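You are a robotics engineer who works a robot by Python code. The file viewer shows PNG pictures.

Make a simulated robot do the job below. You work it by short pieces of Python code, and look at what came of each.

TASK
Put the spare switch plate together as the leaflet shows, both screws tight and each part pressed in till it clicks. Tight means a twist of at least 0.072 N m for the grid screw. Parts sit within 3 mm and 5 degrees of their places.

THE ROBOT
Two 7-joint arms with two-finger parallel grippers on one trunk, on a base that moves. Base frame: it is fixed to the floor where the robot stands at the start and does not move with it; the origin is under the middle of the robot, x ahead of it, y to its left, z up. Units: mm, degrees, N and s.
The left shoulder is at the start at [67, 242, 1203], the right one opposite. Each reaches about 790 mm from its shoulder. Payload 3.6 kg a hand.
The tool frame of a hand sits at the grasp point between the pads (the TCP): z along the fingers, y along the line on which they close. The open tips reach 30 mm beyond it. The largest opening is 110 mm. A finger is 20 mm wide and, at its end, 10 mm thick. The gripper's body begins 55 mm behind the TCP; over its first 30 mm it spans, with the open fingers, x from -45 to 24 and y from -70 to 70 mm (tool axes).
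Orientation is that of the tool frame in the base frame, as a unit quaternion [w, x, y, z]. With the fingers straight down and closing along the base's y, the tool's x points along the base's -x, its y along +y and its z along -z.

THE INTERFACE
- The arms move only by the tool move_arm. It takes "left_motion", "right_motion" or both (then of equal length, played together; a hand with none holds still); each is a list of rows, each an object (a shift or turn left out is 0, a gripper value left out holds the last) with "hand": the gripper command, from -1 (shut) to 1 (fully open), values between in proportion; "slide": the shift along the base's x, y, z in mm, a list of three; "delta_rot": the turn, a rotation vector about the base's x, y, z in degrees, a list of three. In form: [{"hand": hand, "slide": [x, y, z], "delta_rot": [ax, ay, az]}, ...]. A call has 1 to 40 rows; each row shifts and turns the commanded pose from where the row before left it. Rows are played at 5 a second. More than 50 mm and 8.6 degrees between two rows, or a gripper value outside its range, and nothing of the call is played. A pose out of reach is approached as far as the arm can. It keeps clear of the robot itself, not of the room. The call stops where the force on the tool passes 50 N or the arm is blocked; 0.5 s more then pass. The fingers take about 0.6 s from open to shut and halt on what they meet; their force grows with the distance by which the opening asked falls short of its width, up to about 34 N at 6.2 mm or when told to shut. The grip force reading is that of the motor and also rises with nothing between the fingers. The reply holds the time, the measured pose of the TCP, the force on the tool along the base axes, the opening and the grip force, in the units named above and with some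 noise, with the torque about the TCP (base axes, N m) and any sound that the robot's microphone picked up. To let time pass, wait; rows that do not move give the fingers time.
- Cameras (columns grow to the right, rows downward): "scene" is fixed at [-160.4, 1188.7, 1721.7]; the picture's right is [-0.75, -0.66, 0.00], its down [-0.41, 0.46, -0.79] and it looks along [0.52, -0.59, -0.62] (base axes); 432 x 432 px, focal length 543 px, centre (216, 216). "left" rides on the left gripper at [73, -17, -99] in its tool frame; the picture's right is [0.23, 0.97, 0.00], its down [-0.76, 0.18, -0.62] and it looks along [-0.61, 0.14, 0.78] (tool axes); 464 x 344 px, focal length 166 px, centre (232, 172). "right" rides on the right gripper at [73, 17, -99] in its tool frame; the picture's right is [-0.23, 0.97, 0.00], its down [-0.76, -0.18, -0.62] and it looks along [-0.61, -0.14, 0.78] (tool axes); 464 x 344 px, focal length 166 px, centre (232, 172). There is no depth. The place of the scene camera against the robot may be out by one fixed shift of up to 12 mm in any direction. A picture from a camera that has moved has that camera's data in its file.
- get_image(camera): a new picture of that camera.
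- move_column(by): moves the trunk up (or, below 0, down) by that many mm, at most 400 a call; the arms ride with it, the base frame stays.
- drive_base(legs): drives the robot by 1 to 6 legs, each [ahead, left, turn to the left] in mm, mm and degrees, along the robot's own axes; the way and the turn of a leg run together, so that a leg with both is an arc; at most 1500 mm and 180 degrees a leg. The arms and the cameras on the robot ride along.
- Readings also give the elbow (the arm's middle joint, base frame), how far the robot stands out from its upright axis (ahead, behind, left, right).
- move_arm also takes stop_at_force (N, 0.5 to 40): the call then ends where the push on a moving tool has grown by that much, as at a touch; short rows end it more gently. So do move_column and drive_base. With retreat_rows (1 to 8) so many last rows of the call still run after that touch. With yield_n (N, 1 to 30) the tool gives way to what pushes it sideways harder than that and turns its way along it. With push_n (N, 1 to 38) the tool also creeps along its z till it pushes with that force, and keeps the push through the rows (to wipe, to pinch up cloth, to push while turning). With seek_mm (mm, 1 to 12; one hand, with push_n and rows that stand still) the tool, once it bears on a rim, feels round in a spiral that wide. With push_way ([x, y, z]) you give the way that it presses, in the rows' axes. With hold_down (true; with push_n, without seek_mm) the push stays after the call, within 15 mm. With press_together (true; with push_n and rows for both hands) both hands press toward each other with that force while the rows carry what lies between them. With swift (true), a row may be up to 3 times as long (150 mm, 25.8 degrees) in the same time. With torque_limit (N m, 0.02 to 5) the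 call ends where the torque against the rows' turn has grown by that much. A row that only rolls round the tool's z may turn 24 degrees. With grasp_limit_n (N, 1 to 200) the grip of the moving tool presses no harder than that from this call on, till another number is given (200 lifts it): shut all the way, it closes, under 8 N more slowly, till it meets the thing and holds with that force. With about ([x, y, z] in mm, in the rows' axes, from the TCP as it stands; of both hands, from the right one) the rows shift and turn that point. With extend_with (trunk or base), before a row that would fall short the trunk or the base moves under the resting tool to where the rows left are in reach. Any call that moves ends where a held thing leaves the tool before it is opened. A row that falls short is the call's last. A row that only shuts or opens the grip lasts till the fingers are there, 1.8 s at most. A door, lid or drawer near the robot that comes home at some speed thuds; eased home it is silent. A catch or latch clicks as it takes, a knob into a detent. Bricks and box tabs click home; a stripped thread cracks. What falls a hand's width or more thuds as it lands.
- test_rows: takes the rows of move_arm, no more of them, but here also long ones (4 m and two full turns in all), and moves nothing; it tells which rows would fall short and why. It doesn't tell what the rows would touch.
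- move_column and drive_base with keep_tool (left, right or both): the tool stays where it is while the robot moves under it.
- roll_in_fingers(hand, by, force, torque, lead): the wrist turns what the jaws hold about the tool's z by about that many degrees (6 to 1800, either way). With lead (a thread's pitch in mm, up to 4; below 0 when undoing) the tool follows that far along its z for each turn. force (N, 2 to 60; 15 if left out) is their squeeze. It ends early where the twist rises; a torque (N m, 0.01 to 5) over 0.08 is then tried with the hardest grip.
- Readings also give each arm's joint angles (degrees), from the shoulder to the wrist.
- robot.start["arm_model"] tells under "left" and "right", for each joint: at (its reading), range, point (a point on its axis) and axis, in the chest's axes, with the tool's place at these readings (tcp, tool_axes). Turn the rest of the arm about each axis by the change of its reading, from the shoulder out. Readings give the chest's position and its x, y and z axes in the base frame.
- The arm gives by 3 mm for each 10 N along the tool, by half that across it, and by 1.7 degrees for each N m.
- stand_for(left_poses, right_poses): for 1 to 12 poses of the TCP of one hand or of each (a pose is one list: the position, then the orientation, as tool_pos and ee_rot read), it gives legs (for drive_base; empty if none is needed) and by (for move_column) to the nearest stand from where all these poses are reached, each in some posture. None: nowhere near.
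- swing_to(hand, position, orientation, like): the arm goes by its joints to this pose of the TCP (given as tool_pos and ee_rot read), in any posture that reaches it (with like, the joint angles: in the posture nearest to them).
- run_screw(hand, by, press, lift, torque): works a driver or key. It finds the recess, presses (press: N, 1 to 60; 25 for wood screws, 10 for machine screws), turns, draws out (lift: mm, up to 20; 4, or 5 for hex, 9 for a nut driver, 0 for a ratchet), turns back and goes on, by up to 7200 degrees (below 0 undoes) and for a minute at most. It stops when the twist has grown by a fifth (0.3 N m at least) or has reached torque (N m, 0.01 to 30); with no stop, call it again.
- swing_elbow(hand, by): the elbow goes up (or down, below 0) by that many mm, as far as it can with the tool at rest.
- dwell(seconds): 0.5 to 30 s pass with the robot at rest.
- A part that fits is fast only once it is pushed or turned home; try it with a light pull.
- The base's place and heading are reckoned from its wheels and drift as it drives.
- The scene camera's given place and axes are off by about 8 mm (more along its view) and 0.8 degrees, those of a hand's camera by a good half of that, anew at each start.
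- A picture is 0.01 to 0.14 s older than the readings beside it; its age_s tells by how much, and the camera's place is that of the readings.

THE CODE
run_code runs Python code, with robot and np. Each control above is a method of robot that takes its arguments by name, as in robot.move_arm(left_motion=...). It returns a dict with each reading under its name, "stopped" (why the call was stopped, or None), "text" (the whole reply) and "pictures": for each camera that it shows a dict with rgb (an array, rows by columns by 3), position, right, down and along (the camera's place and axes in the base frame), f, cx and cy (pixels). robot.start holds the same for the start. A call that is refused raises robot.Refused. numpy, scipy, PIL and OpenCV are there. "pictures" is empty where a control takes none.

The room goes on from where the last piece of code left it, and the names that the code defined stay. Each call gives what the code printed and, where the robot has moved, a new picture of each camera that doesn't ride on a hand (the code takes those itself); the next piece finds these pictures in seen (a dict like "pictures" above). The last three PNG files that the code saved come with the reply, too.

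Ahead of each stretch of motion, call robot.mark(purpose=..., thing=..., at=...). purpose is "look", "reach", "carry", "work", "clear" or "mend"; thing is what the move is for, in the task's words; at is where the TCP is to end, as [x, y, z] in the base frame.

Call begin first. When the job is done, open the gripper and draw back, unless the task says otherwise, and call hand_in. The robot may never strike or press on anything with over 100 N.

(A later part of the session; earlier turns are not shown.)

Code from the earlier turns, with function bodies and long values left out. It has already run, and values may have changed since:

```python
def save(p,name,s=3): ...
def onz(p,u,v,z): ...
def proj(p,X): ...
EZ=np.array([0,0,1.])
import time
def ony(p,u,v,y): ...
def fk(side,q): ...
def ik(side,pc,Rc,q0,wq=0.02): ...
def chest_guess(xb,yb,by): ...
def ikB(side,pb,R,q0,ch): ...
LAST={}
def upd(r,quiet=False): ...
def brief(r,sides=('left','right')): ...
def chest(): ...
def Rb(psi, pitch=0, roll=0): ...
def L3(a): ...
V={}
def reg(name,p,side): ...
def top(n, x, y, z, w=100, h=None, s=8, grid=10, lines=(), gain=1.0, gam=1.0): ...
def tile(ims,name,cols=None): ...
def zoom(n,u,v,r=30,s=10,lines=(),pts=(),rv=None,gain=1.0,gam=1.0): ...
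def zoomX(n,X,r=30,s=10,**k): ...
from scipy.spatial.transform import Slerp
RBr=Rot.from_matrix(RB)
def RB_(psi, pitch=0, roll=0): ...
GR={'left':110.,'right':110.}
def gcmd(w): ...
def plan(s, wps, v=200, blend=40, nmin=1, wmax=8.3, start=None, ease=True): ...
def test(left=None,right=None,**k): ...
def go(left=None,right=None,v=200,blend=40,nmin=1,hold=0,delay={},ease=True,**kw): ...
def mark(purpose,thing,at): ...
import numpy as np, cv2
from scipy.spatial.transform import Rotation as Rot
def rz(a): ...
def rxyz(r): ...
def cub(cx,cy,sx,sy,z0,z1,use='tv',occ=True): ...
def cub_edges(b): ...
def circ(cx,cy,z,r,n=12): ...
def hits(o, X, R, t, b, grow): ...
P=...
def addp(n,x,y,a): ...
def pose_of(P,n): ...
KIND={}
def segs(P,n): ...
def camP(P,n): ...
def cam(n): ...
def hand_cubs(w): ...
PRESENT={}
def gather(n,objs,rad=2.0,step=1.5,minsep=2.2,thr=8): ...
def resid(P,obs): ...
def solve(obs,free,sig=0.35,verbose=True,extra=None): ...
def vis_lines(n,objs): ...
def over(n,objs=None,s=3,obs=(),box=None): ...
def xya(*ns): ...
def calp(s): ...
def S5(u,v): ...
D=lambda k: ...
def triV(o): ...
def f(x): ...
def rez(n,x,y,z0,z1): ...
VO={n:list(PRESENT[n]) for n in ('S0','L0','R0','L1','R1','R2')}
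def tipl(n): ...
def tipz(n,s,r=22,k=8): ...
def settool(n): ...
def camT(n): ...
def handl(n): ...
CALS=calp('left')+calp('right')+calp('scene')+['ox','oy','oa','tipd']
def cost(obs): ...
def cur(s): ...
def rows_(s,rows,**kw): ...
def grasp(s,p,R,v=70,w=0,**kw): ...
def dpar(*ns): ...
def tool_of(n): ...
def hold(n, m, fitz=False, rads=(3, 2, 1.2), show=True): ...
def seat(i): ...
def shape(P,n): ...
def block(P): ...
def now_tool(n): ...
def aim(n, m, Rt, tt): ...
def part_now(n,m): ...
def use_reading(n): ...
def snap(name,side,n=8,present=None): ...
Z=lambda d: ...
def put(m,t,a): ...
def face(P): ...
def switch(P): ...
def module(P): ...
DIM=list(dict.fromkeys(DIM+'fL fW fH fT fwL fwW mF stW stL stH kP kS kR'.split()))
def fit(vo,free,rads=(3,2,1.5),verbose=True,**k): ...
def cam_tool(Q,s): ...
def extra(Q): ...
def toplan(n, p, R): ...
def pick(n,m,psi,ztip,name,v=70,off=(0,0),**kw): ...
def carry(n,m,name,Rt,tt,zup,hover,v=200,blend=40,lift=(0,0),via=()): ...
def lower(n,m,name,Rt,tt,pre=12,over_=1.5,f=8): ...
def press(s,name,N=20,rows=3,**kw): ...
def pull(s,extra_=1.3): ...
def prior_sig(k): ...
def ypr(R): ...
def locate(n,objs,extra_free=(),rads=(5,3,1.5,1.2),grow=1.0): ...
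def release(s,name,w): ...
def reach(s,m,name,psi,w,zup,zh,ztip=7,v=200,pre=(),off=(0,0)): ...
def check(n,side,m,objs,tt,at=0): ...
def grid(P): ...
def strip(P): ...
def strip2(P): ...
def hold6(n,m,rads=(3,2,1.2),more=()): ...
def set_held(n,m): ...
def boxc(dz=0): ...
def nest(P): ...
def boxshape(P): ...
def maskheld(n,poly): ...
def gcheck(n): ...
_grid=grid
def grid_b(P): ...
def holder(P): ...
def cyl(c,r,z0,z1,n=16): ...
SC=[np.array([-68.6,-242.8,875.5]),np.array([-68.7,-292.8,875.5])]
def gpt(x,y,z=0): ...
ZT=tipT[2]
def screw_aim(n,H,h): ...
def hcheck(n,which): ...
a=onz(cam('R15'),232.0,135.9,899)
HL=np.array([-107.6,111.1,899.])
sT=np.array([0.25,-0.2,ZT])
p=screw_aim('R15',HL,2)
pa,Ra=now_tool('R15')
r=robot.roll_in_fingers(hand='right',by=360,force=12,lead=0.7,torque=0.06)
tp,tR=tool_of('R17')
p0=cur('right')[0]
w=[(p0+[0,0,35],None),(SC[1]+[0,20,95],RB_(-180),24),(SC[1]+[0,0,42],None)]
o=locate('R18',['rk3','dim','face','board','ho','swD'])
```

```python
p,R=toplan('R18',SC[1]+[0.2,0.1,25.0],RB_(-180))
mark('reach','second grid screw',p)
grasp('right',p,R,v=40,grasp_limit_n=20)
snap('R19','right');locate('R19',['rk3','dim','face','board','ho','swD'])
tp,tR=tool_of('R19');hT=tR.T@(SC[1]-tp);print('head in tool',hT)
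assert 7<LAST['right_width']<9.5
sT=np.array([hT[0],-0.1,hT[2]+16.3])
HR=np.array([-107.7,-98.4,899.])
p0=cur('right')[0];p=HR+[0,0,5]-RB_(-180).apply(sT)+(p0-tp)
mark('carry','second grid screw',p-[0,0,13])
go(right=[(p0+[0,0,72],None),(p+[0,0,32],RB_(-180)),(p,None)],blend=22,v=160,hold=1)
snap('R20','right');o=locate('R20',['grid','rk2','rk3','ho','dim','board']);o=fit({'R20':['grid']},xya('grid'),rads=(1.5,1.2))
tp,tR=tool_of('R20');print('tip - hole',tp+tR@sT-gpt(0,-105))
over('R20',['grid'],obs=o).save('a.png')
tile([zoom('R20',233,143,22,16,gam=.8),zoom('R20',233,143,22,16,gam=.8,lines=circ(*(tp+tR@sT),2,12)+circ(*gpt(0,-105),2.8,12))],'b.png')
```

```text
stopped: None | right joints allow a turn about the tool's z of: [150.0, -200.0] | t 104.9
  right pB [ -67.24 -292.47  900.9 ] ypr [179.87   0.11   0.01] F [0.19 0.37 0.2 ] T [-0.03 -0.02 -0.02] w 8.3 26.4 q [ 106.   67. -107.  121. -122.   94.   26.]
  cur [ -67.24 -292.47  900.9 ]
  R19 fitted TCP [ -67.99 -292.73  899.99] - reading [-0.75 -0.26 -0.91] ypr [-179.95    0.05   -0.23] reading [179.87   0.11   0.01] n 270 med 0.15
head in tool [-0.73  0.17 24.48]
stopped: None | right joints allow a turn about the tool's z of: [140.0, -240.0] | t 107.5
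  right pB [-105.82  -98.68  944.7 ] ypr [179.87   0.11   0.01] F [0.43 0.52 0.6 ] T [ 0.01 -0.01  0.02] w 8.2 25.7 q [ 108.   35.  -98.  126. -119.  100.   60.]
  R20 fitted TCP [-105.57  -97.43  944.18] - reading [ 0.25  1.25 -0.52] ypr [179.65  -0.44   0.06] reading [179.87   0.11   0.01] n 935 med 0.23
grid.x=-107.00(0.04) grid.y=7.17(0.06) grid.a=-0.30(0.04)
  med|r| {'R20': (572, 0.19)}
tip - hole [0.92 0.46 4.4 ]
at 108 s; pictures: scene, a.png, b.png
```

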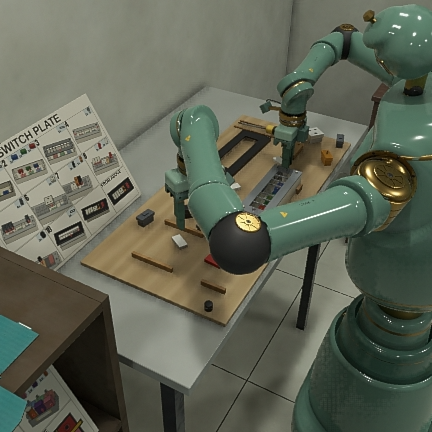

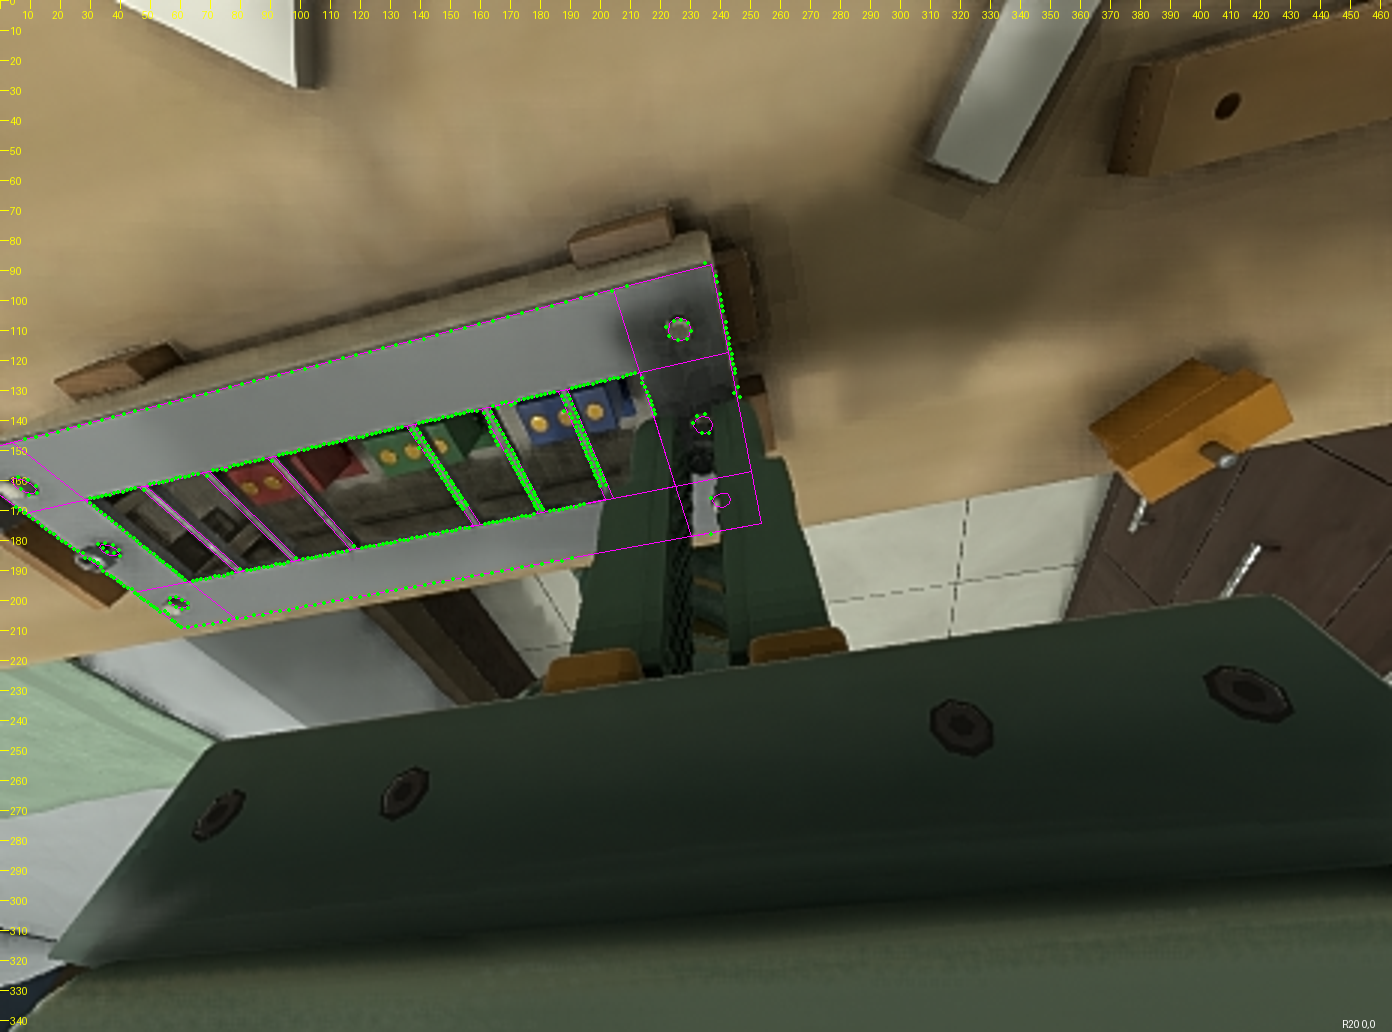

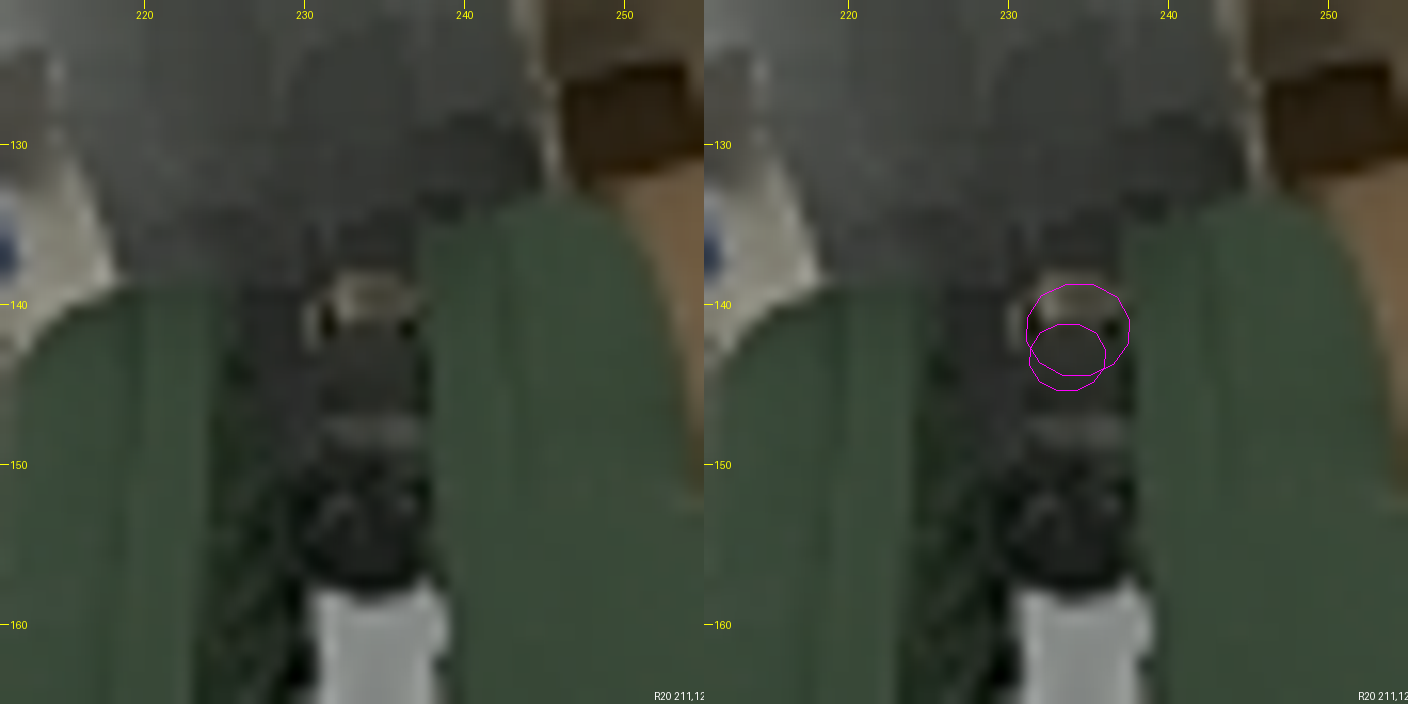

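```python
HR=gpt(0,-105)+[0.1,0.2,0]
p=screw_aim('R20',HR,2.5);print(p-cur('right')[0])
mark('carry','second grid screw',p-[0,0,10])
r=go(right=[(p,None),(p-[0,0,13],None)],v=10,blend=0.05,stop_at_force=2.5,ease=False)
snap('R21','right');o=locate('R21',['grid','rk2','rk3','ho','dim','board'])
tp,tR=tool_of('R21');e=tp+tR@sT-HR;print('tip - hole',e,'finger tips over grid',tp[2]-30-899)
im=zoom('R21',233,143,22,16,gam=.8);im.save('a.png')
if e[2]<-6.5:
    mark('work','second grid screw',cur('right')[0])
    r=robot.roll_in_fingers(hand='right',by=330,force=12,lead=0.7,torque=0.06);upd(r,True);brief(r,('right',));GR['right']=LAST['right_width']
    snap('R22','right');o=locate('R22',['grid','rk2','rk3','ho','dim','board','face'])
    tile([im,zoom('R22',233,148,22,16,gam=.8,lines=cyl(HR,4.3,904,907))],'a.png');save(V['R22'],'b.png')
```

```text
[-0.82 -0.26 -1.9 ]
stopped: stopped in row 8 (right hand): the force on the tool changed by as much as was asked; the commanded pose now lies on the row's line, as far along as the tool got | right joints allow a turn about the tool's z of: [140.0, -240.0] / stopped in row 8 (right hand): the force on the tool changed by as much as was asked; the commanded pose now lies on the row's line, as far along as the tool got | t 109.9
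  right pB [-106.05  -99.66  930.6 ] ypr [179.87   0.11   0.01] F [ 0.19 -0.05  0.3 ] T [ 0.05  0.03 -0.01] w 8.2 26.5 q [ 106.   35.  -99.  126. -121.   99.   61.]
  R21 fitted TCP [-106.46  -97.99  930.52] - reading [-0.41  1.67 -0.08] ypr [179.66  -0.38   0.01] reading [179.87   0.11   0.01] n 962 med 0.23
tip - hole [-0.02 -0.26 -9.26] finger tips over grid 1.5181551388725438
stopped: None | fingers rolled: 330.0 / strokes: 5 | t 140.5
  right pB [-108.53  -98.87  932.8 ] ypr [-159.63   -0.37   -0.35] F [ 0.03 -0.31 -0.3 ] T [ 0.   -0.04  0.  ] w 15.3 0.0 q [ 103.   35.  -96.  126. -123.  102.   38.]
  R22 fitted TCP [-107.99  -97.76  931.2 ] - reading [ 0.54  1.12 -1.6 ] ypr [-159.82   -0.57   -0.38] reading [-159.63   -0.37   -0.35] n 1068 med 0.24
at 141 s; pictures: scene, a.png, b.png
```

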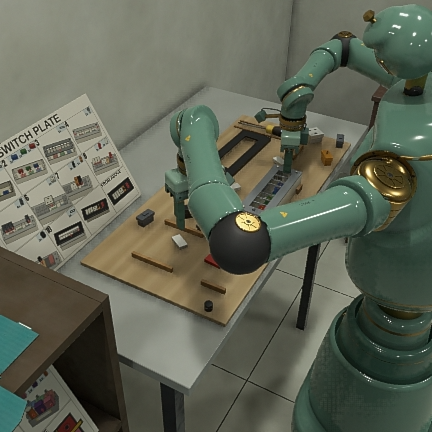

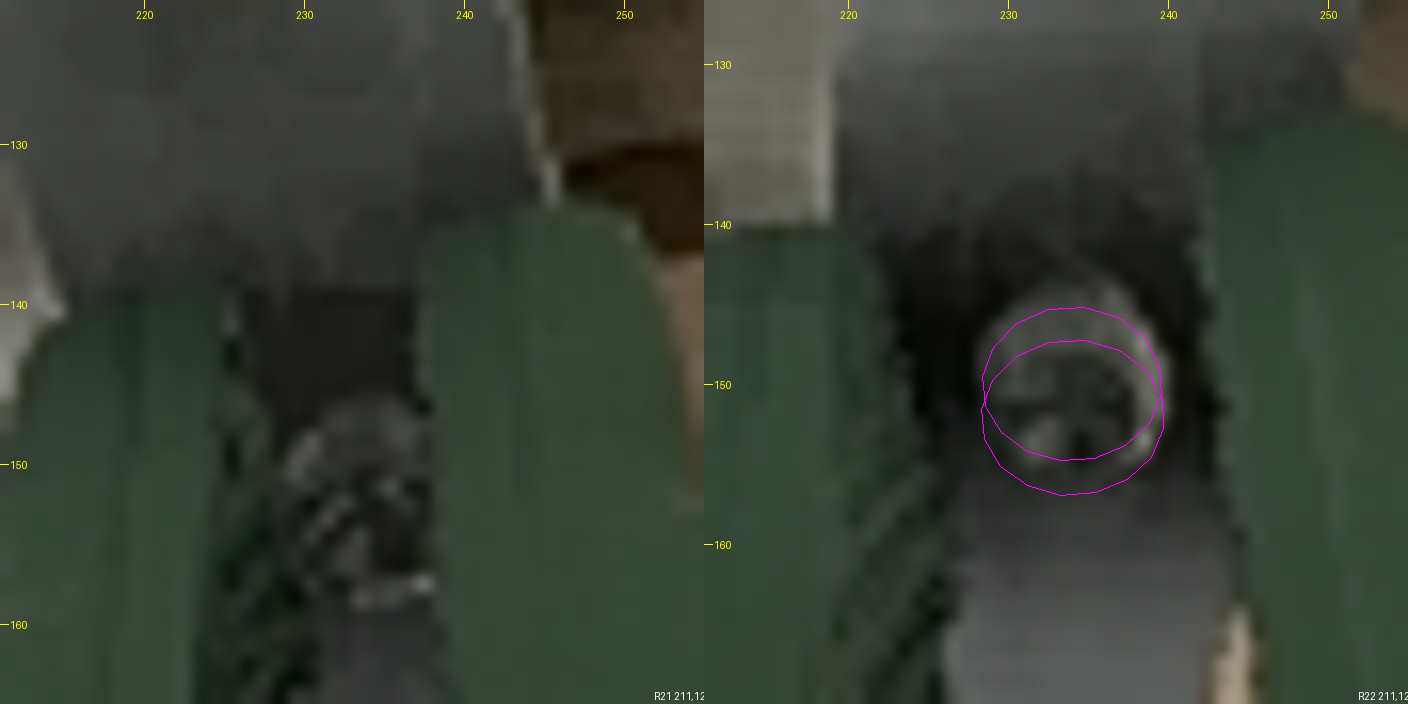

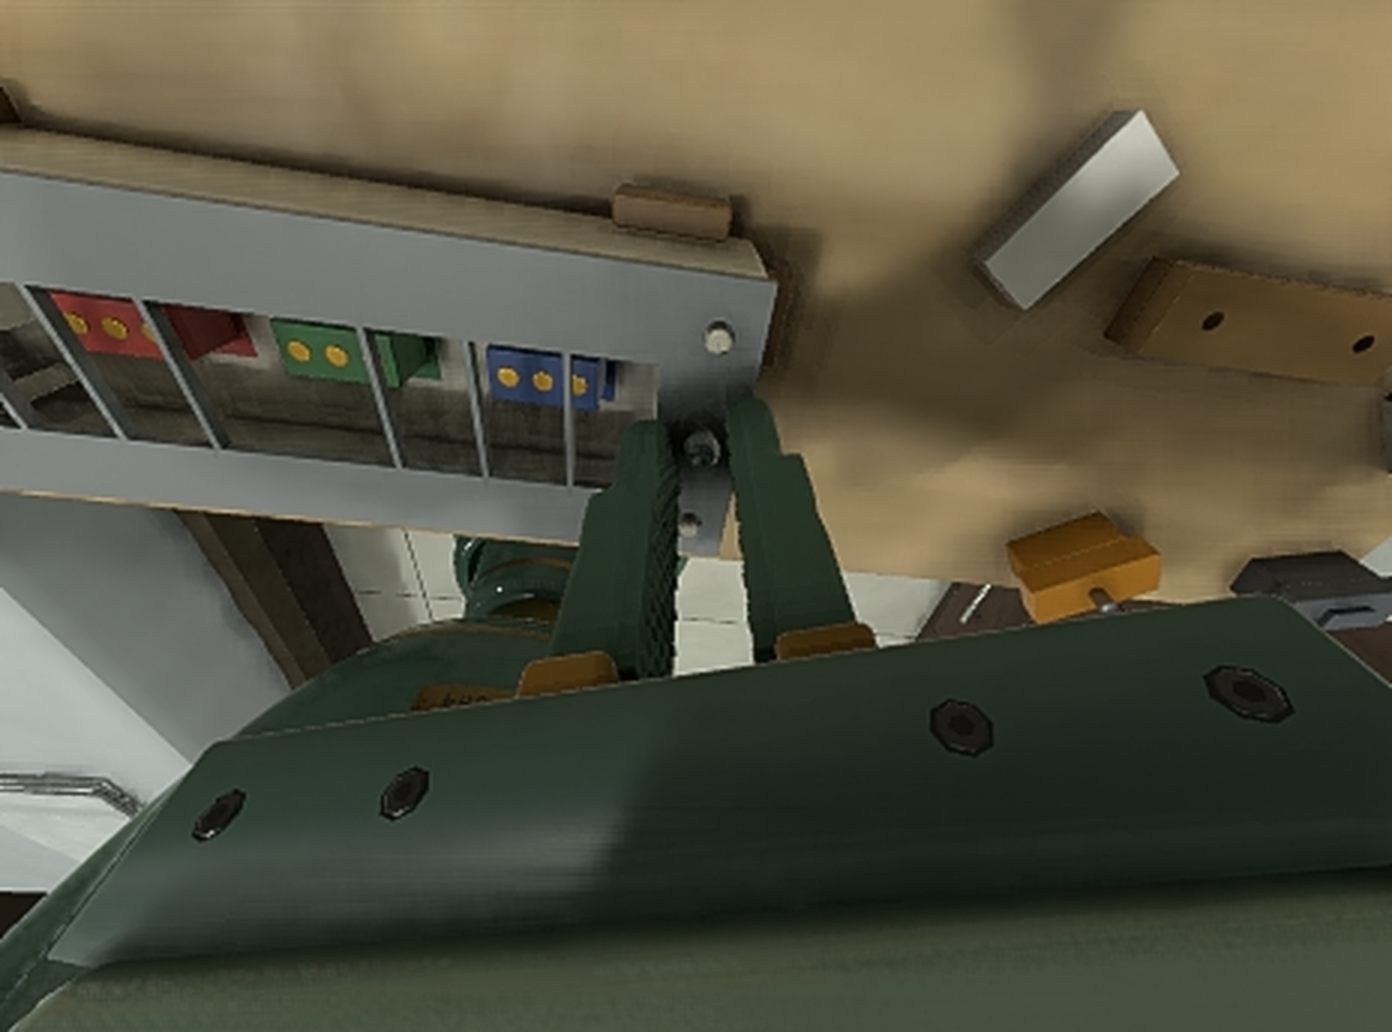

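```python
import pickle
KIND['grid0']=_grid
for k,v in {'x':11.87,'y':360.14,'a':89.91,'z':17.46,'rx':-18.21,'ry':0.}.items():P['grid0.'+k]=v
KIND['green0']=block;addp('green0',136.0,133.5,-47.6);KIND['blue0']=block;addp('blue0',-149.8,290.2,17.6)
def ren(n,mp): PRESENT[n]=[mp.get(m,m) for m in PRESENT[n]]
EARLY=['S0','L0','R0','L1','R1','R2','R3','R4','R5','R7','R11','L3']
for n in EARLY:
    ren(n,{'green':'green0','blue':'blue0','grid':'grid0'});VO[n]=[{'green':'green0','blue':'blue0'}.get(m,m) for m in VO[n]]
for n in('L9','L13','L14'): ren(n,{'blue':'blue0','grid':'grid0'})
STAT=['rk1','rk2','rk3','rkR','swA','swB','swC','swD','blk','dim','face','ho','st2','st4','board']
VO2={n:[m for m in dict.fromkeys(VO[n]+['grid0','ho']) if m in PRESENT[n]] for n in EARLY}
VO2.update({n:['box','red']+[m for m in STAT if m in PRESENT[n]] for n in('L5','L11')})
VO2.update({n:['grid0']+[m for m in STAT if m in PRESENT[n]] for n in('L9','L13')})
VO2.update({n:list(STAT) for n in('R12','R18','R19')})
VO2.update({n:['grid']+STAT for n in('R14','R17','R20','R22')})
for n in VO2: V[n]['grow']=max(V[n].get('grow',2.5),2.0)
DV=[n for n in VO2 if n!='S0']
for n in DV:
    for k in dpar(n):P.setdefault(k,0.)
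fr=[k for k in DIM if k not in('mF',)]+'gL gW gsL gP hoW hoL hoH bL bW bH bT'.split()+xya('red0','red1','green0','blue0','grid','grid0','rk1','rk2','rk3','rkR','swA','swB','swC','swD','blk','dim','face','ho')+['grid.z','grid0.z','grid0.rx','st2.x','st2.y','st4.x','st4.y']+CALS+dpar(*DV)
def solve(obs,free,sig=0.35,verbose=True,extra=None):
    # sparse numeric Jacobian: each parameter touches only some views or parts
    free=list(dict.fromkeys(free));x=np.array([P[k] for k in free])
    ps=np.array([prior_sig(k) or 15. for k in free]);pm=np.array([0 if prior_sig(k) else P[k] for k in free])
    st=np.cumsum([0]+[len(o[2]) for o in obs])
    def touch(k):
        h=k.split('.')[0]
        if '.d' in k: return [i for i,o in enumerate(obs) if o[0]==h]
        if '.' in k and h in KIND: return [i for i,o in enumerate(obs) if o[1]==h]
        if h in('left','right','scene'): return [i for i,o in enumerate(obs) if V[o[0]]['side']==h]
        return list(range(len(obs)))
    T=[touch(k) for k in free]
    for it in range(4):
        Q=dict(P);Q.update(zip(free,x));r=np.concatenate(resid(Q,obs))/sig;e=extra(Q) if extra else np.zeros(0)
        J=np.zeros((len(r),len(x)));Je=np.zeros((len(e),len(x)))
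        for i,k in enumerate(free):
            Q[k]+=1e-3
            if T[i]:
                for j,rr in zip(T[i],resid(Q,[obs[j] for j in T[i]])): J[st[j]:st[j+1],i]=(rr/sig-r[st[j]:st[j+1]])/1e-3
            if extra: Je[:,i]=(extra(Q)-e)/1e-3
            Q[k]-=1e-3
        dx=np.zeros(len(x))
        for k in range(8):
            w=0.3/(1+(r+J@dx)**2)
            Hh=J.T@(J*w[:,None])+np.diag(1/ps**2)+Je.T@Je;dx=-np.linalg.solve(Hh,J.T@(w*r)+(x-pm)/ps**2+Je.T@e)
        x+=dx
        if np.abs(dx).max()<0.3: break
    P.update(zip(free,map(float,x)));sd=np.sqrt(np.diag(np.linalg.inv(Hh)))
    if verbose:
        print(' '.join('%s=%.2f(%.2f)'%(k,P[k],s) for k,s in zip(free,sd) if '.d' not in k))
        rs=resid(P,obs);d={}
        for o,r in zip(obs,rs): d.setdefault(o[0],[]).append(r)
        print('  med|r|',{n:(sum(map(len,r)),round(float(np.median(np.abs(np.concatenate(r)))),2)) for n,r in d.items()})
Pold=dict(P);t=time.time()
obs=fit(VO2,fr,rads=(1.5,1.2),extra=extra);print(time.time()-t,extra(P))
print({n:list((tool_of(n)[0]-V[n]['tp']).round(1)) for n in DV}.__repr__().replace('np.float64',''))
print([cam_tool(P,s)['position'] for s in('left','right')])
tile([top('R11',60,-342,866,70,230,6),top('R12',60,-342,866,70,230,6),top('R0',60,-342,866,70,230,6)],'a.png')
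```

```text
zb=850.23(0.88) brx=-7.99(0.20) bry=7.12(0.29) brL=839.98(0.72) brW=378.76(0.40) bra=-0.00(0.06) bx=-108.04(0.11) by=6.84(0.14) ba=-0.14(0.06) sz=4.66(0.16) sL=37.59(0.10) sW=27.61(0.10) sP=58.17(0.08) hY=105.29(0.12) bossH=45.23(0.14) bossW=15.93(0.07) kL=31.79(0.11) kW=15.66(0.08) kH=19.76(0.15) rL=42.87(0.08) rW=21.44(0.05) rH=10.14(0.11) mL=44.87(0.10) mW=22.08(0.06) mH=26.97(0.11) mH2=30.28(0.13) mbL=37.39(0.14) mbW=20.06(0.19) hR=2.72(0.06) fL=254.79(0.34) fW=99.07(0.25) fH=12.19(0.25) fT=11.33(0.12) fwL=187.62(0.38) fwW=46.49(0.17) stW=8.89(0.16) stL=15.65(0.32) stH=3.79(0.16) kP=9.95(0.11) kS=0.53(0.19) kR=2.84(0.06) gL=232.93(0.22) gW=81.84(0.11) gsL=38.75(0.06) gP=23.39(0.02) hoW=23.92(0.09) hoL=80.18(0.24) hoH=17.23(0.18) bL=231.67(0.25) bW=81.60(0.13) bH=45.33(0.14) bT=2.38(0.03) red0.x=57.08(0.42) red0.y=-7.49(0.57) red0.a=28.16(1.38) red1.x=121.23(0.25) red1.y=38.14(0.28) red1.a=-14.95(0.38) green0.x=135.92(0.26) green0.y=132.53(0.28) green0.a=-47.49(0.34) blue0.x=-149.95(0.28) blue0.y=289.66(0.31) blue0.a=17.19(0.78) grid.x=-108.36(0.14) grid.y=7.07(0.17) grid.a=-0.09(0.06) grid0.x=11.83(0.33) grid0.y=360.14(0.31) grid0.a=89.93(0.07) rk1.x=15.35(0.37) rk1.y=260.10(0.37) rk1.a=58.50(1.04) rk2.x=9.92(0.16) rk2.y=-3.91(0.19) rk2.a=-37.63(0.20) rk3.x=-50.45(0.25) rk3.y=-193.35(0.25) rk3.a=60.48(0.14) rkR.x=-91.04(0.29) rkR.y=278.75(0.26) rkR.a=83.61(0.51) swA.x=131.47(0.34) swA.y=233.31(0.34) swA.a=-9.83(0.29) swB.x=-20.96(0.22) swB.y=197.06(0.24) swB.a=88.49(0.50) swC.x=-84.49(0.18) swC.y=197.44(0.19) swC.a=-22.96(0.22) swD.x=-169.34(0.47) swD.y=-380.99(0.47) swD.a=15.69(0.87) blk.x=54.43(0.23) blk.y=159.27(0.22) blk.a=-44.94(0.16) dim.x=-167.37(0.33) dim.y=-264.58(0.31) dim.a=36.86(0.25) face.x=79.45(0.31) face.y=-172.43(0.32) face.a=-2.59(0.07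) ho.x=-68.46(0.31) ho.y=-268.26(0.31) ho.a=-0.00(0.12) grid.z=49.20(0.12) grid0.z=17.57(0.14) grid0.rx=-18.20(0.15) st2.x=-127.55(0.41) st2.y=352.44(0.34) st4.x=-128.25(0.22) st4.y=212.33(0.21) left.c0=2.68(0.26) left.c1=0.92(0.65) left.c2=5.41(0.71) left.c3=0.18(0.09) left.c4=0.21(0.08) left.c5=0.23(0.09) right.c0=-1.24(0.19) right.c1=-2.57(0.57) right.c2=15.44(0.70) right.c3=-0.01(0.06) right.c4=0.51(0.06) right.c5=0.09(0.07) scene.c0=-2.12(1.54) scene.c1=14.37(1.52) scene.c2=2.92(1.56) scene.c3=0.27(0.06) scene.c4=0.42(0.06) scene.c5=-0.77(0.06) ox=2.29(0.89) oy=1.26(1.05) oa=-0.02(0.14) tipd=0.73(0.37)
  med|r| {'S0': (1091, 0.12), 'L0': (446, 0.13), 'R0': (480, 0.11), 'L1': (590, 0.16), 'R1': (1169, 0.12), 'R2': (671, 0.13), 'R3': (420, 0.15), 'R4': (145, 0.15), 'R5': (442, 0.12), 'R7': (337, 0.19), 'R11': (404, 0.12), 'L3': (527, 0.12), 'L5': (1033, 0.13), 'L11': (731, 0.17), 'L9': (345, 0.13), 'L13': (628, 0.09), 'R12': (521, 0.14), 'R18': (312, 0.12), 'R19': (212, 0.1), 'R14': (505, 0.13), 'R17': (631, 0.18), 'R20': (1037, 0.12), 'R22': (1006, 0.16)}
14.31064772605896 [-0.21  0.09  0.47 -1.44 -1.39  0.68  0.33  0.5  -0.37  0.02  0.45]
{'L0': [(0.3), (0.4), (0.0)], 'R0': [(-0.1), (-0.2), (0.5)], 'L1': [(0.4), (-1.1), (0.6)], 'R1': [(-0.2), (-1.1), (0.4)], 'R2': [(-0.7), (0.1), (0.7)], 'R3': [(-0.3), (-0.5), (0.3)], 'R4': [(0.5), (0.3), (0.6)], 'R5': [(0.2), (0.4), (0.3)], 'R7': [(-0.6), (0.2), (-0.1)], 'R11': [(-0.9), (0.5), (-0.7)], 'L3': [(0.9), (0.5), (-1.0)], 'L5': [(0.5), (0.4), (0.1)], 'L11': [(-0.3), (1.1), (-0.1)], 'L9': [(0.2), (0.1), (-0.4)], 'L13': [(-0.9), (1.4), (-0.5)], 'R12': [(0.2), (-0.9), (-0.0)], 'R18': [(-0.4), (0.0), (0.1)], 'R19': [(-0.4), (-0.8), (-0.4)], 'R14': [(-1.0), (0.5), (0.6)], 'R17': [(-0.5), (0.8), (0.1)], 'R20': [(-0.3), (0.7), (-0.1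)], 'R22': [(0.2), (0.7), (-1.1)]}
[array([ 69.4 , -14.07, -93.89]), array([ 66.04,  12.8 , -84.2 ])]
at 141 s; pictures: a.png
```

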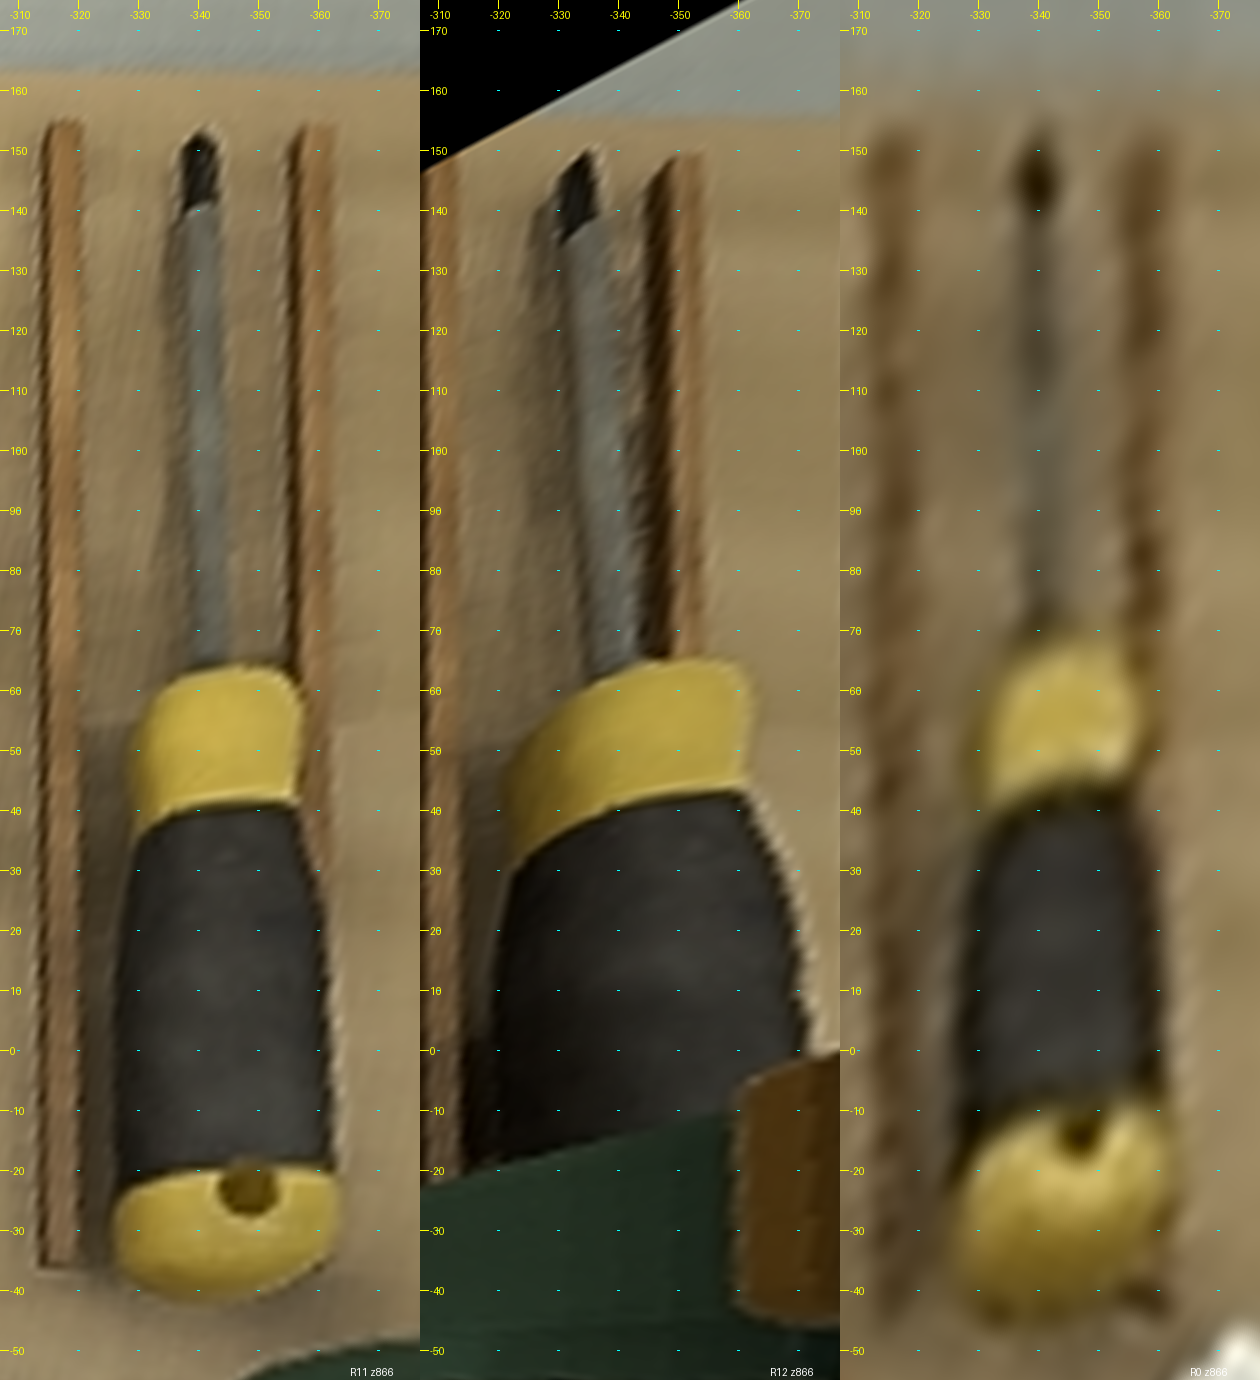

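```python
def pk(n,x,y,z): return tuple(proj(cam(n),np.array([x,y,z],float)))
tipX=triV(dict(R11=pk('R11',153.5,-340.2,866),R12=pk('R12',150.5,-335,866)));print('tip',tipX)
print('shaft mark',triV(dict(R11=pk('R11',140.5,-340.4,866),R12=pk('R12',136.8,-333.5,866))))
print('hole',triV(dict(R11=pk('R11',-23.2,-348.3,866),R18=(884/3,211/3),R0=pk('R0',-14,-347.2,866))))
print('rail far end',triV(dict(R11=pk('R11',154.5,-360.3,866),R12=pk('R12',149.3,-352,866))))
print('rail near end',triV(dict(R11=pk('R11',-36,-317,866),R18=(775/3,243/3))))
DS=[0,3,8,18,35,55,68,80,90,98,103]
for i,r in enumerate([6,11,14.5,16.3,16.2,15.5,14.5,12.3,13,12.5,9]):P['dr%d'%i]=float(r)
P.update({'dL':204.,'dsr':3.,'dm':13.,'drv.u':0.,'drv.v':0.,'drv.x':-41.,'drv.y':-343.5,'drv.z':867.})
DD={'d':np.array([1,0.,-0.05])}
def drv_axis(P):
    d=DD['d']/np.linalg.norm(DD['d']);e1=np.cross(d,[0.3,1,0.2]);e1/=np.linalg.norm(e1);e2=np.cross(d,e1)
    d=d+np.radians(P['drv.u'])*e1+np.radians(P['drv.v'])*e2
    return np.array([P['drv.x'],P['drv.y'],P['drv.z']]),d/np.linalg.norm(d)
def drv_set(o,d):
    DD['d']=np.array(d,float);P['drv.u']=P['drv.v']=0.;P['drv.x'],P['drv.y'],P['drv.z']=map(float,o)
def drv_segs(P,o):
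    A,d=drv_axis(P);E=[]
    def sil(s0,r0,s1,r1):
        for sg in(1,-1):
            pts=[]
            for s,r in((s0,r0),(s1,r1)):
                C=A+s*d;v=o-C;va=v@d;vp=v-va*d;L=np.linalg.norm(vp);e=vp/L;n=np.cross(d,e)
                cs=np.clip((r+va*(r1-r0)/(s1-s0))/L,-.999,.999);pts.append(C+r*(cs*e+sg*np.sqrt(1-cs*cs)*n))
            E.append(pts)
    for i in range(len(DS)-1): sil(DS[i],P['dr%d'%i],DS[i+1],P['dr%d'%(i+1)])
    L=P['dL'];sil(112,P['dsr'],L-6,P['dsr']);sil(L-4.5,P['dsr']*.95,L,0.8)
    return np.array(E)
CUR={'o':None}
_segs=segs
def segs(P,n): return drv_segs(P,CUR['o']) if n=='drv' else _segs(P,n)
def resid(P,obs):
    C={n:camP(P,n) for n in {o[0] for o in obs}};S={m:segs(P,m) for m in {o[1] for o in obs} if m!='drv'};r=[]
    for n,m,I,x,w in obs:
        q=proj(C[n],drv_segs(P,C[n]['position']) if m=='drv' else S[m]);a=q[I,0];tg=q[I,1]-a;tg/=np.linalg.norm(tg,axis=1)[:,None]
        r.append(((x-a)[:,0]*-tg[:,1]+(x-a)[:,1]*tg[:,0])*w)
    return r
_gather=gather
def gather(n,objs,*a,**k):
    CUR['o']=cam(n)['position'];return _gather(n,objs,*a,**k)
KIND['drv']='drv'
def dover(n,s=3,obs=(),box=None,gam=1.):
    h,w=V[n]['rgb'].shape[:2];u,v,r,rv=box or (w//2,h//2,w//2,h//2);c=cam(n)
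    L=[e for e in drv_segs(P,c['position']) if ((e-c['position'])@c['along']).min()>20]
    return zoom(n,u,v,r,s,rv=rv,lines=L,pts=[x for o in obs if o[0]==n and o[1]=='drv' for x in o[3]],gam=gam)
DP=['drv.x','drv.y','drv.z','drv.u','drv.v']
A=np.array([-41,-343.5,867.]);drv_set(A,tipX[0]-A);P['dL']=float(np.linalg.norm(tipX[0]-A))
vo={n:['drv'] for n in('R11','R12','R18','R19','R0','S2','S4','R1')}
PRESENT['S2']=list(PRESENT['S0'])
o=fit(vo,DP,rads=(3,2),verbose=False)
o=fit(vo,DP+['dL','dsr']+['dr%d'%i for i in range(11)],rads=(2,1.5,1.2))
A,d=drv_axis(P);print(A,d,A+d*P['dL'])
tile([dover('R11',7,o,(355,110,100,35)),dover('R12',7,o,(365,185,100,35)),dover('R18',5,o,(295,48,140,48))],'a.png',1)
```

```text
tip (array([ 161.63, -343.75,  858.24]), [array([ 0.24, -0.09]), array([-0.3 ,  0.04])])
shaft mark (array([ 150.86, -345.21,  855.51]), [array([ 0.28, -0.11]), array([-0.35,  0.04])])
hole (array([ -26.56, -340.6 ,  881.38]), [array([ 0.23, -0.06]), array([-0.2 ,  0.32]), array([-0.06, -0.02])])
rail far end (array([ 166.65, -366.86,  854.11]), [array([ 0.03, -0.01]), array([-0.04,  0.  ])])
rail near end (array([ -33.41, -321.35,  852.93]), [array([ 0.13, -0.3 ]), array([0.49, 0.23])])
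drv.x=-41.76(0.34) drv.y=-343.67(0.15) drv.z=867.44(0.42) drv.u=-0.31(0.18) drv.v=0.39(0.15) dL=202.82(15.00) dsr=2.45(0.08) dr0=5.18(1.24) dr1=12.60(0.50) dr2=16.37(0.13) dr3=16.31(0.09) dr4=16.13(0.07) dr5=16.16(0.15) dr6=15.43(0.35) dr7=11.92(0.45) dr8=12.14(0.54) dr9=13.20(0.83) dr10=11.72(1.24)
  med|r| {'R11': (178, 0.14), 'R12': (118, 0.23), 'R18': (122, 0.17), 'R19': (132, 0.16), 'S2': (13, 0.17), 'S4': (10, 0.16), 'R1': (13, 0.17)}
[ -41.76 -343.67  867.44] [ 1.   -0.01 -0.05] [ 160.8  -345.02  857.33]
at 141 s; pictures: a.png
```

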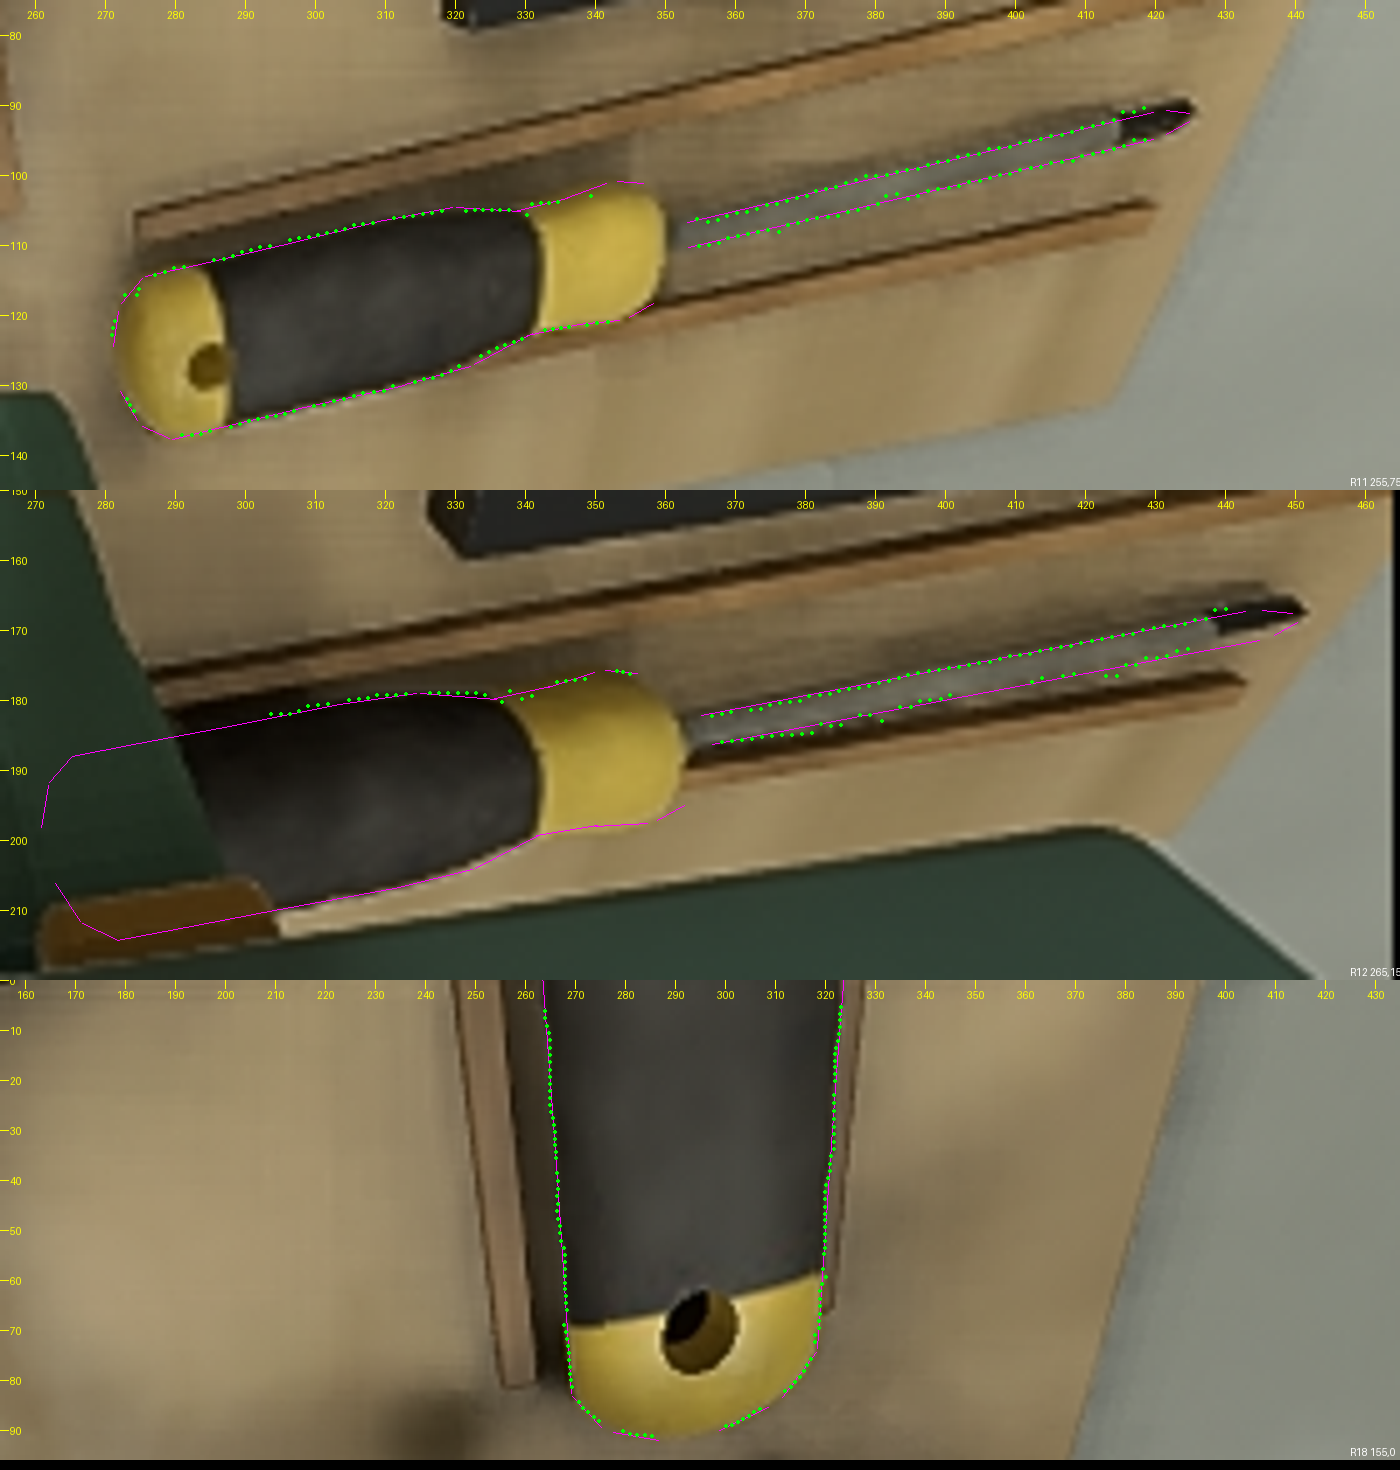

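```python
P['dL']=203.5
def frame(x=None,y=None,z=None):
    if x is None: x=np.cross(y,z)
    if y is None: y=np.cross(z,x)
    return Rot.from_matrix(np.stack([x,y,z],1))
def ho_pose(az,tilt,G,cam_tip=True,sR=64,sL=66,perp=1,zr=20):
    h=np.array([np.cos(np.radians(az)),np.sin(np.radians(az)),0]);t=np.radians(tilt)
    a=h*np.cos(t)-EZ*np.sin(t);b=-h*np.sin(t)-EZ*np.cos(t)
    Rr=frame(x=a if cam_tip else -a,z=b);pr=np.array(G,float)-zr*b
    Rl=frame(y=perp*b,z=a) if perp else frame(x=b,z=a)
    pl=np.array(G,float)+a*(sL-sR-30)
    return pr,Rr,pl,Rl,a,b
def chain(side,poses,q):
    worst=0;ch=chest()
    for (p0,R0_),(p1,R1_) in zip(poses[:-1],poses[1:]):
        for u in np.linspace(0,1,5)[1:]:
            R=Slerp([0,1],Rot.concatenate([R0_,R1_]))(u);q,e,el=ikB(side,np.array(p0)*(1-u)+np.array(p1)*u,RBr*R,q,ch);worst=max(worst,e)
    return np.round(q),round(worst,1),np.round(el)
A,d=drv_axis(P);Gp=A+64*d
for cam_tip in(True,False):
    Rp=RB_(-180 if cam_tip else 0)
    for az,tilt in((-90,45),(-60,45),(-45,50),(-90,90),(-60,70)):
        pr,Rr,pl,Rl,a,b=ho_pose(az,tilt,[-70,-30,1060],cam_tip)
        mid=RB_((-180 if cam_tip else 0)+az*.7)
        print(cam_tip,az,tilt,chain('right',[cur('right'),(Gp+[0,0,120],RB_(-100 if not cam_tip else -180)),(Gp+[0,0,20],Rp),(Gp+[0,0,100],Rp),([-30,-180,1050],mid),(pr,Rr)],LAST['right_joint angles']))
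for az,tilt in((-90,45),(-60,45),(-45,50),(-90,90),(-60,70)):
    for perp in(1,-1,0):
        pr,Rr,pl,Rl,a,b=ho_pose(az,tilt,[-70,-30,1060],True,perp=perp)
        print('left',az,tilt,perp,'cam dir',Rl.apply([1,0,0]),chain('left',[cur('left'),(pl-70*a,Rl),(pl,Rl)],LAST['left_joint angles']))
```

```text
True -90 45 (array([  81.,   41.,  -53.,  121., -106.,   88.,  141.]), np.float64(0.0), array([-164., -417., 1075.]))
True -60 45 (array([ 90.,  35., -63., 103., -90., 101.,  98.]), np.float64(0.0), array([-138., -388., 1103.]))
True -45 50 (array([ 93.,  30., -69.,  92., -84., 111.,  76.]), np.float64(0.0), array([-124., -365., 1114.]))
True -90 90 (array([ 46.,  46., -39., 121., -67.,  49., 110.]), np.float64(0.0), array([-255., -442.,  968.]))
True -60 70 (array([ 77.,  38., -58.,  99., -71.,  91.,  89.]), np.float64(0.0), array([-161., -403., 1049.]))
False -90 45 (array([ 134.,   45., -116.,  121.,  -57.,   43.,  -47.]), np.float64(7.8), array([-199., -432., 1261.]))
False -60 45 (array([ 128.,   36., -113.,  103.,  -46.,   72.,  -96.]), np.float64(7.8), array([-161., -392., 1252.]))
False -45 50 (array([ 124.,   30., -114.,   92.,  -44.,   89., -119.]), np.float64(7.8), array([-140., -362., 1244.]))
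False -90 90 (array([  85.,   59.,  -87.,  121.,  -11.,   32., -109.]), np.float64(7.8), array([-226., -481., 1092.]))
False -60 70 (array([ 113.,   41., -109.,   99.,  -30.,   74., -114.]), np.float64(7.8), array([-157., -416., 1187.]))
left -90 45 1 cam dir [-1. -0. -0.] (array([113.,  35., -90., 117., 124., -55.,  95.]), np.float64(0.0), array([-135.,  406., 1200.]))
left -90 45 -1 cam dir [1. 0. 0.] (array([ 88.,  29., -61., 117., 117., -84., -70.]), np.float64(0.0), array([-121.,  381., 1090.]))
left -90 45 0 cam dir [-0.    0.71 -0.71] (array([ 98.,  33., -72., 117., 119., -71.,  14.]), np.float64(0.0), array([-124.,  397., 1135.]))
left -60 45 1 cam dir [-0.87 -0.5  -0.  ] (array([118.,  32., -92., 130.,  90., -62., 157.]), np.float64(0.0), array([-134.,  393., 1225.]))
left -60 45 -1 cam dir [0.87 0.5  0.  ] (array([ 95.,  28., -69., 130.,  94., -87., -22.]), np.float64(0.0), array([-115.,  377., 1124.]))
left -60 45 0 cam dir [-0.35  0.61 -0.71] (array([106.,  31., -80., 130.,  92., -75.,  67.]), np.float64(0.0), array([-122.,  389., 1175.]))
left -45 50 1 cam dir [-0.71 -0.71 -0.  ] (array([ 167.,    7., -132.,  128.,   96.,  -19.,  169.]), np.float64(10.4), array([-259.,  269., 1419.]))
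left -45 50 -1 cam dir [0.71 0.71 0.  ] (array([ 102.,   22.,  -72.,  129.,   98., -102.,    4.]), np.float64(0.0), array([-102.,  342., 1156.]))
left -45 50 0 cam dir [-0.54  0.54 -0.64] (array([116.,  24., -85., 129.,  96., -85.,  92.]), np.float64(0.0), array([-116.,  354., 1220.]))
left -90 90 1 cam dir [-1. -0.  0.] (array([ 126.,    6.,  -93.,   92.,  149., -108.,  120.]), np.float64(0.0), array([-118.,  256., 1272.]))
left -90 90 -1 cam dir [1. 0. 0.] (array([ 108.,    4.,  -73.,   92.,  150., -137.,  -37.]), np.float64(0.0), array([ -93.,  245., 1189.]))
left -90 90 0 cam dir [ 0.  1. -0.] (array([ 117.,    6.,  -84.,   92.,  148., -120.,   40.]), np.float64(0.0), array([-103.,  254., 1234.]))
left -60 70 1 cam dir [-0.87 -0.5   0.  ] (array([ 134.,   18., -101.,  111.,  129.,  -73.,  142.]), np.float64(0.0), array([-142.,  319., 1303.]))
left -60 70 -1 cam dir [ 0.87  0.5  -0.  ] (array([ 101.,   14.,  -67.,  111.,  126., -118.,  -14.]), np.float64(0.0), array([ -93.,  302., 1154.]))
left -60 70 0 cam dir [-0.47  0.81 -0.34] (array([117.,  18., -83., 111., 125., -94.,  64.]), np.float64(0.0), array([-110.,  322., 1230.]))
at 141 s; pictures: none, as the robot has not moved
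```

```python
p0=cur('right')[0];A,d=drv_axis(P);A0,d0=A.copy(),d.copy();Gp=A+63*d;print(Gp)
mark('reach','screwdriver',[Gp[0],Gp[1],887])
go(right=[(p0+[0,0,35],None),([Gp[0],Gp[1],975],RB_(-180.3),46),([Gp[0],Gp[1],930],None)],hold=1,blend=30)
snap('R23','right');o=locate('R23',['face','ho','rk3','board','dim','swD']);o=fit({'R23':['drv'],'R11':['drv'],'R12':['drv'],'R18':['drv']},DP,rads=(2,1.2))
A,d=drv_axis(P);print(A,d)
dover('R23',obs=o).save('a.png')
```

```text
[  21.16 -344.09  864.3 ]
stopped: None | right joints allow a turn about the tool's z of: [190.0, -180.0] | t 143.4
  right pB [  21.51 -343.93  928.7 ] ypr [179.64   0.33   0.15] F [-0.15  0.24  0.4 ] T [0.02 0.05 0.  ] w 46.1 0.0 q [ 105.   61. -100.   98. -120.  100.    6.]
  R23 fitted TCP [  21.36 -343.84  927.78] - reading [-0.15  0.08 -0.92] ypr [179.49  -0.05   0.18] reading [179.64   0.33   0.15] n 398 med 0.25
drv.x=-41.64(0.15) drv.y=-343.60(0.11) drv.z=867.59(0.28) drv.u=-0.25(0.12) drv.v=0.28(0.09)
  med|r| {'R23': (129, 0.36), 'R11': (183, 0.15), 'R12': (121, 0.24), 'R18': (122, 0.16)}
[ -41.64 -343.6   867.59] [ 1.   -0.01 -0.05]
at 143 s; pictures: scene, a.png
```

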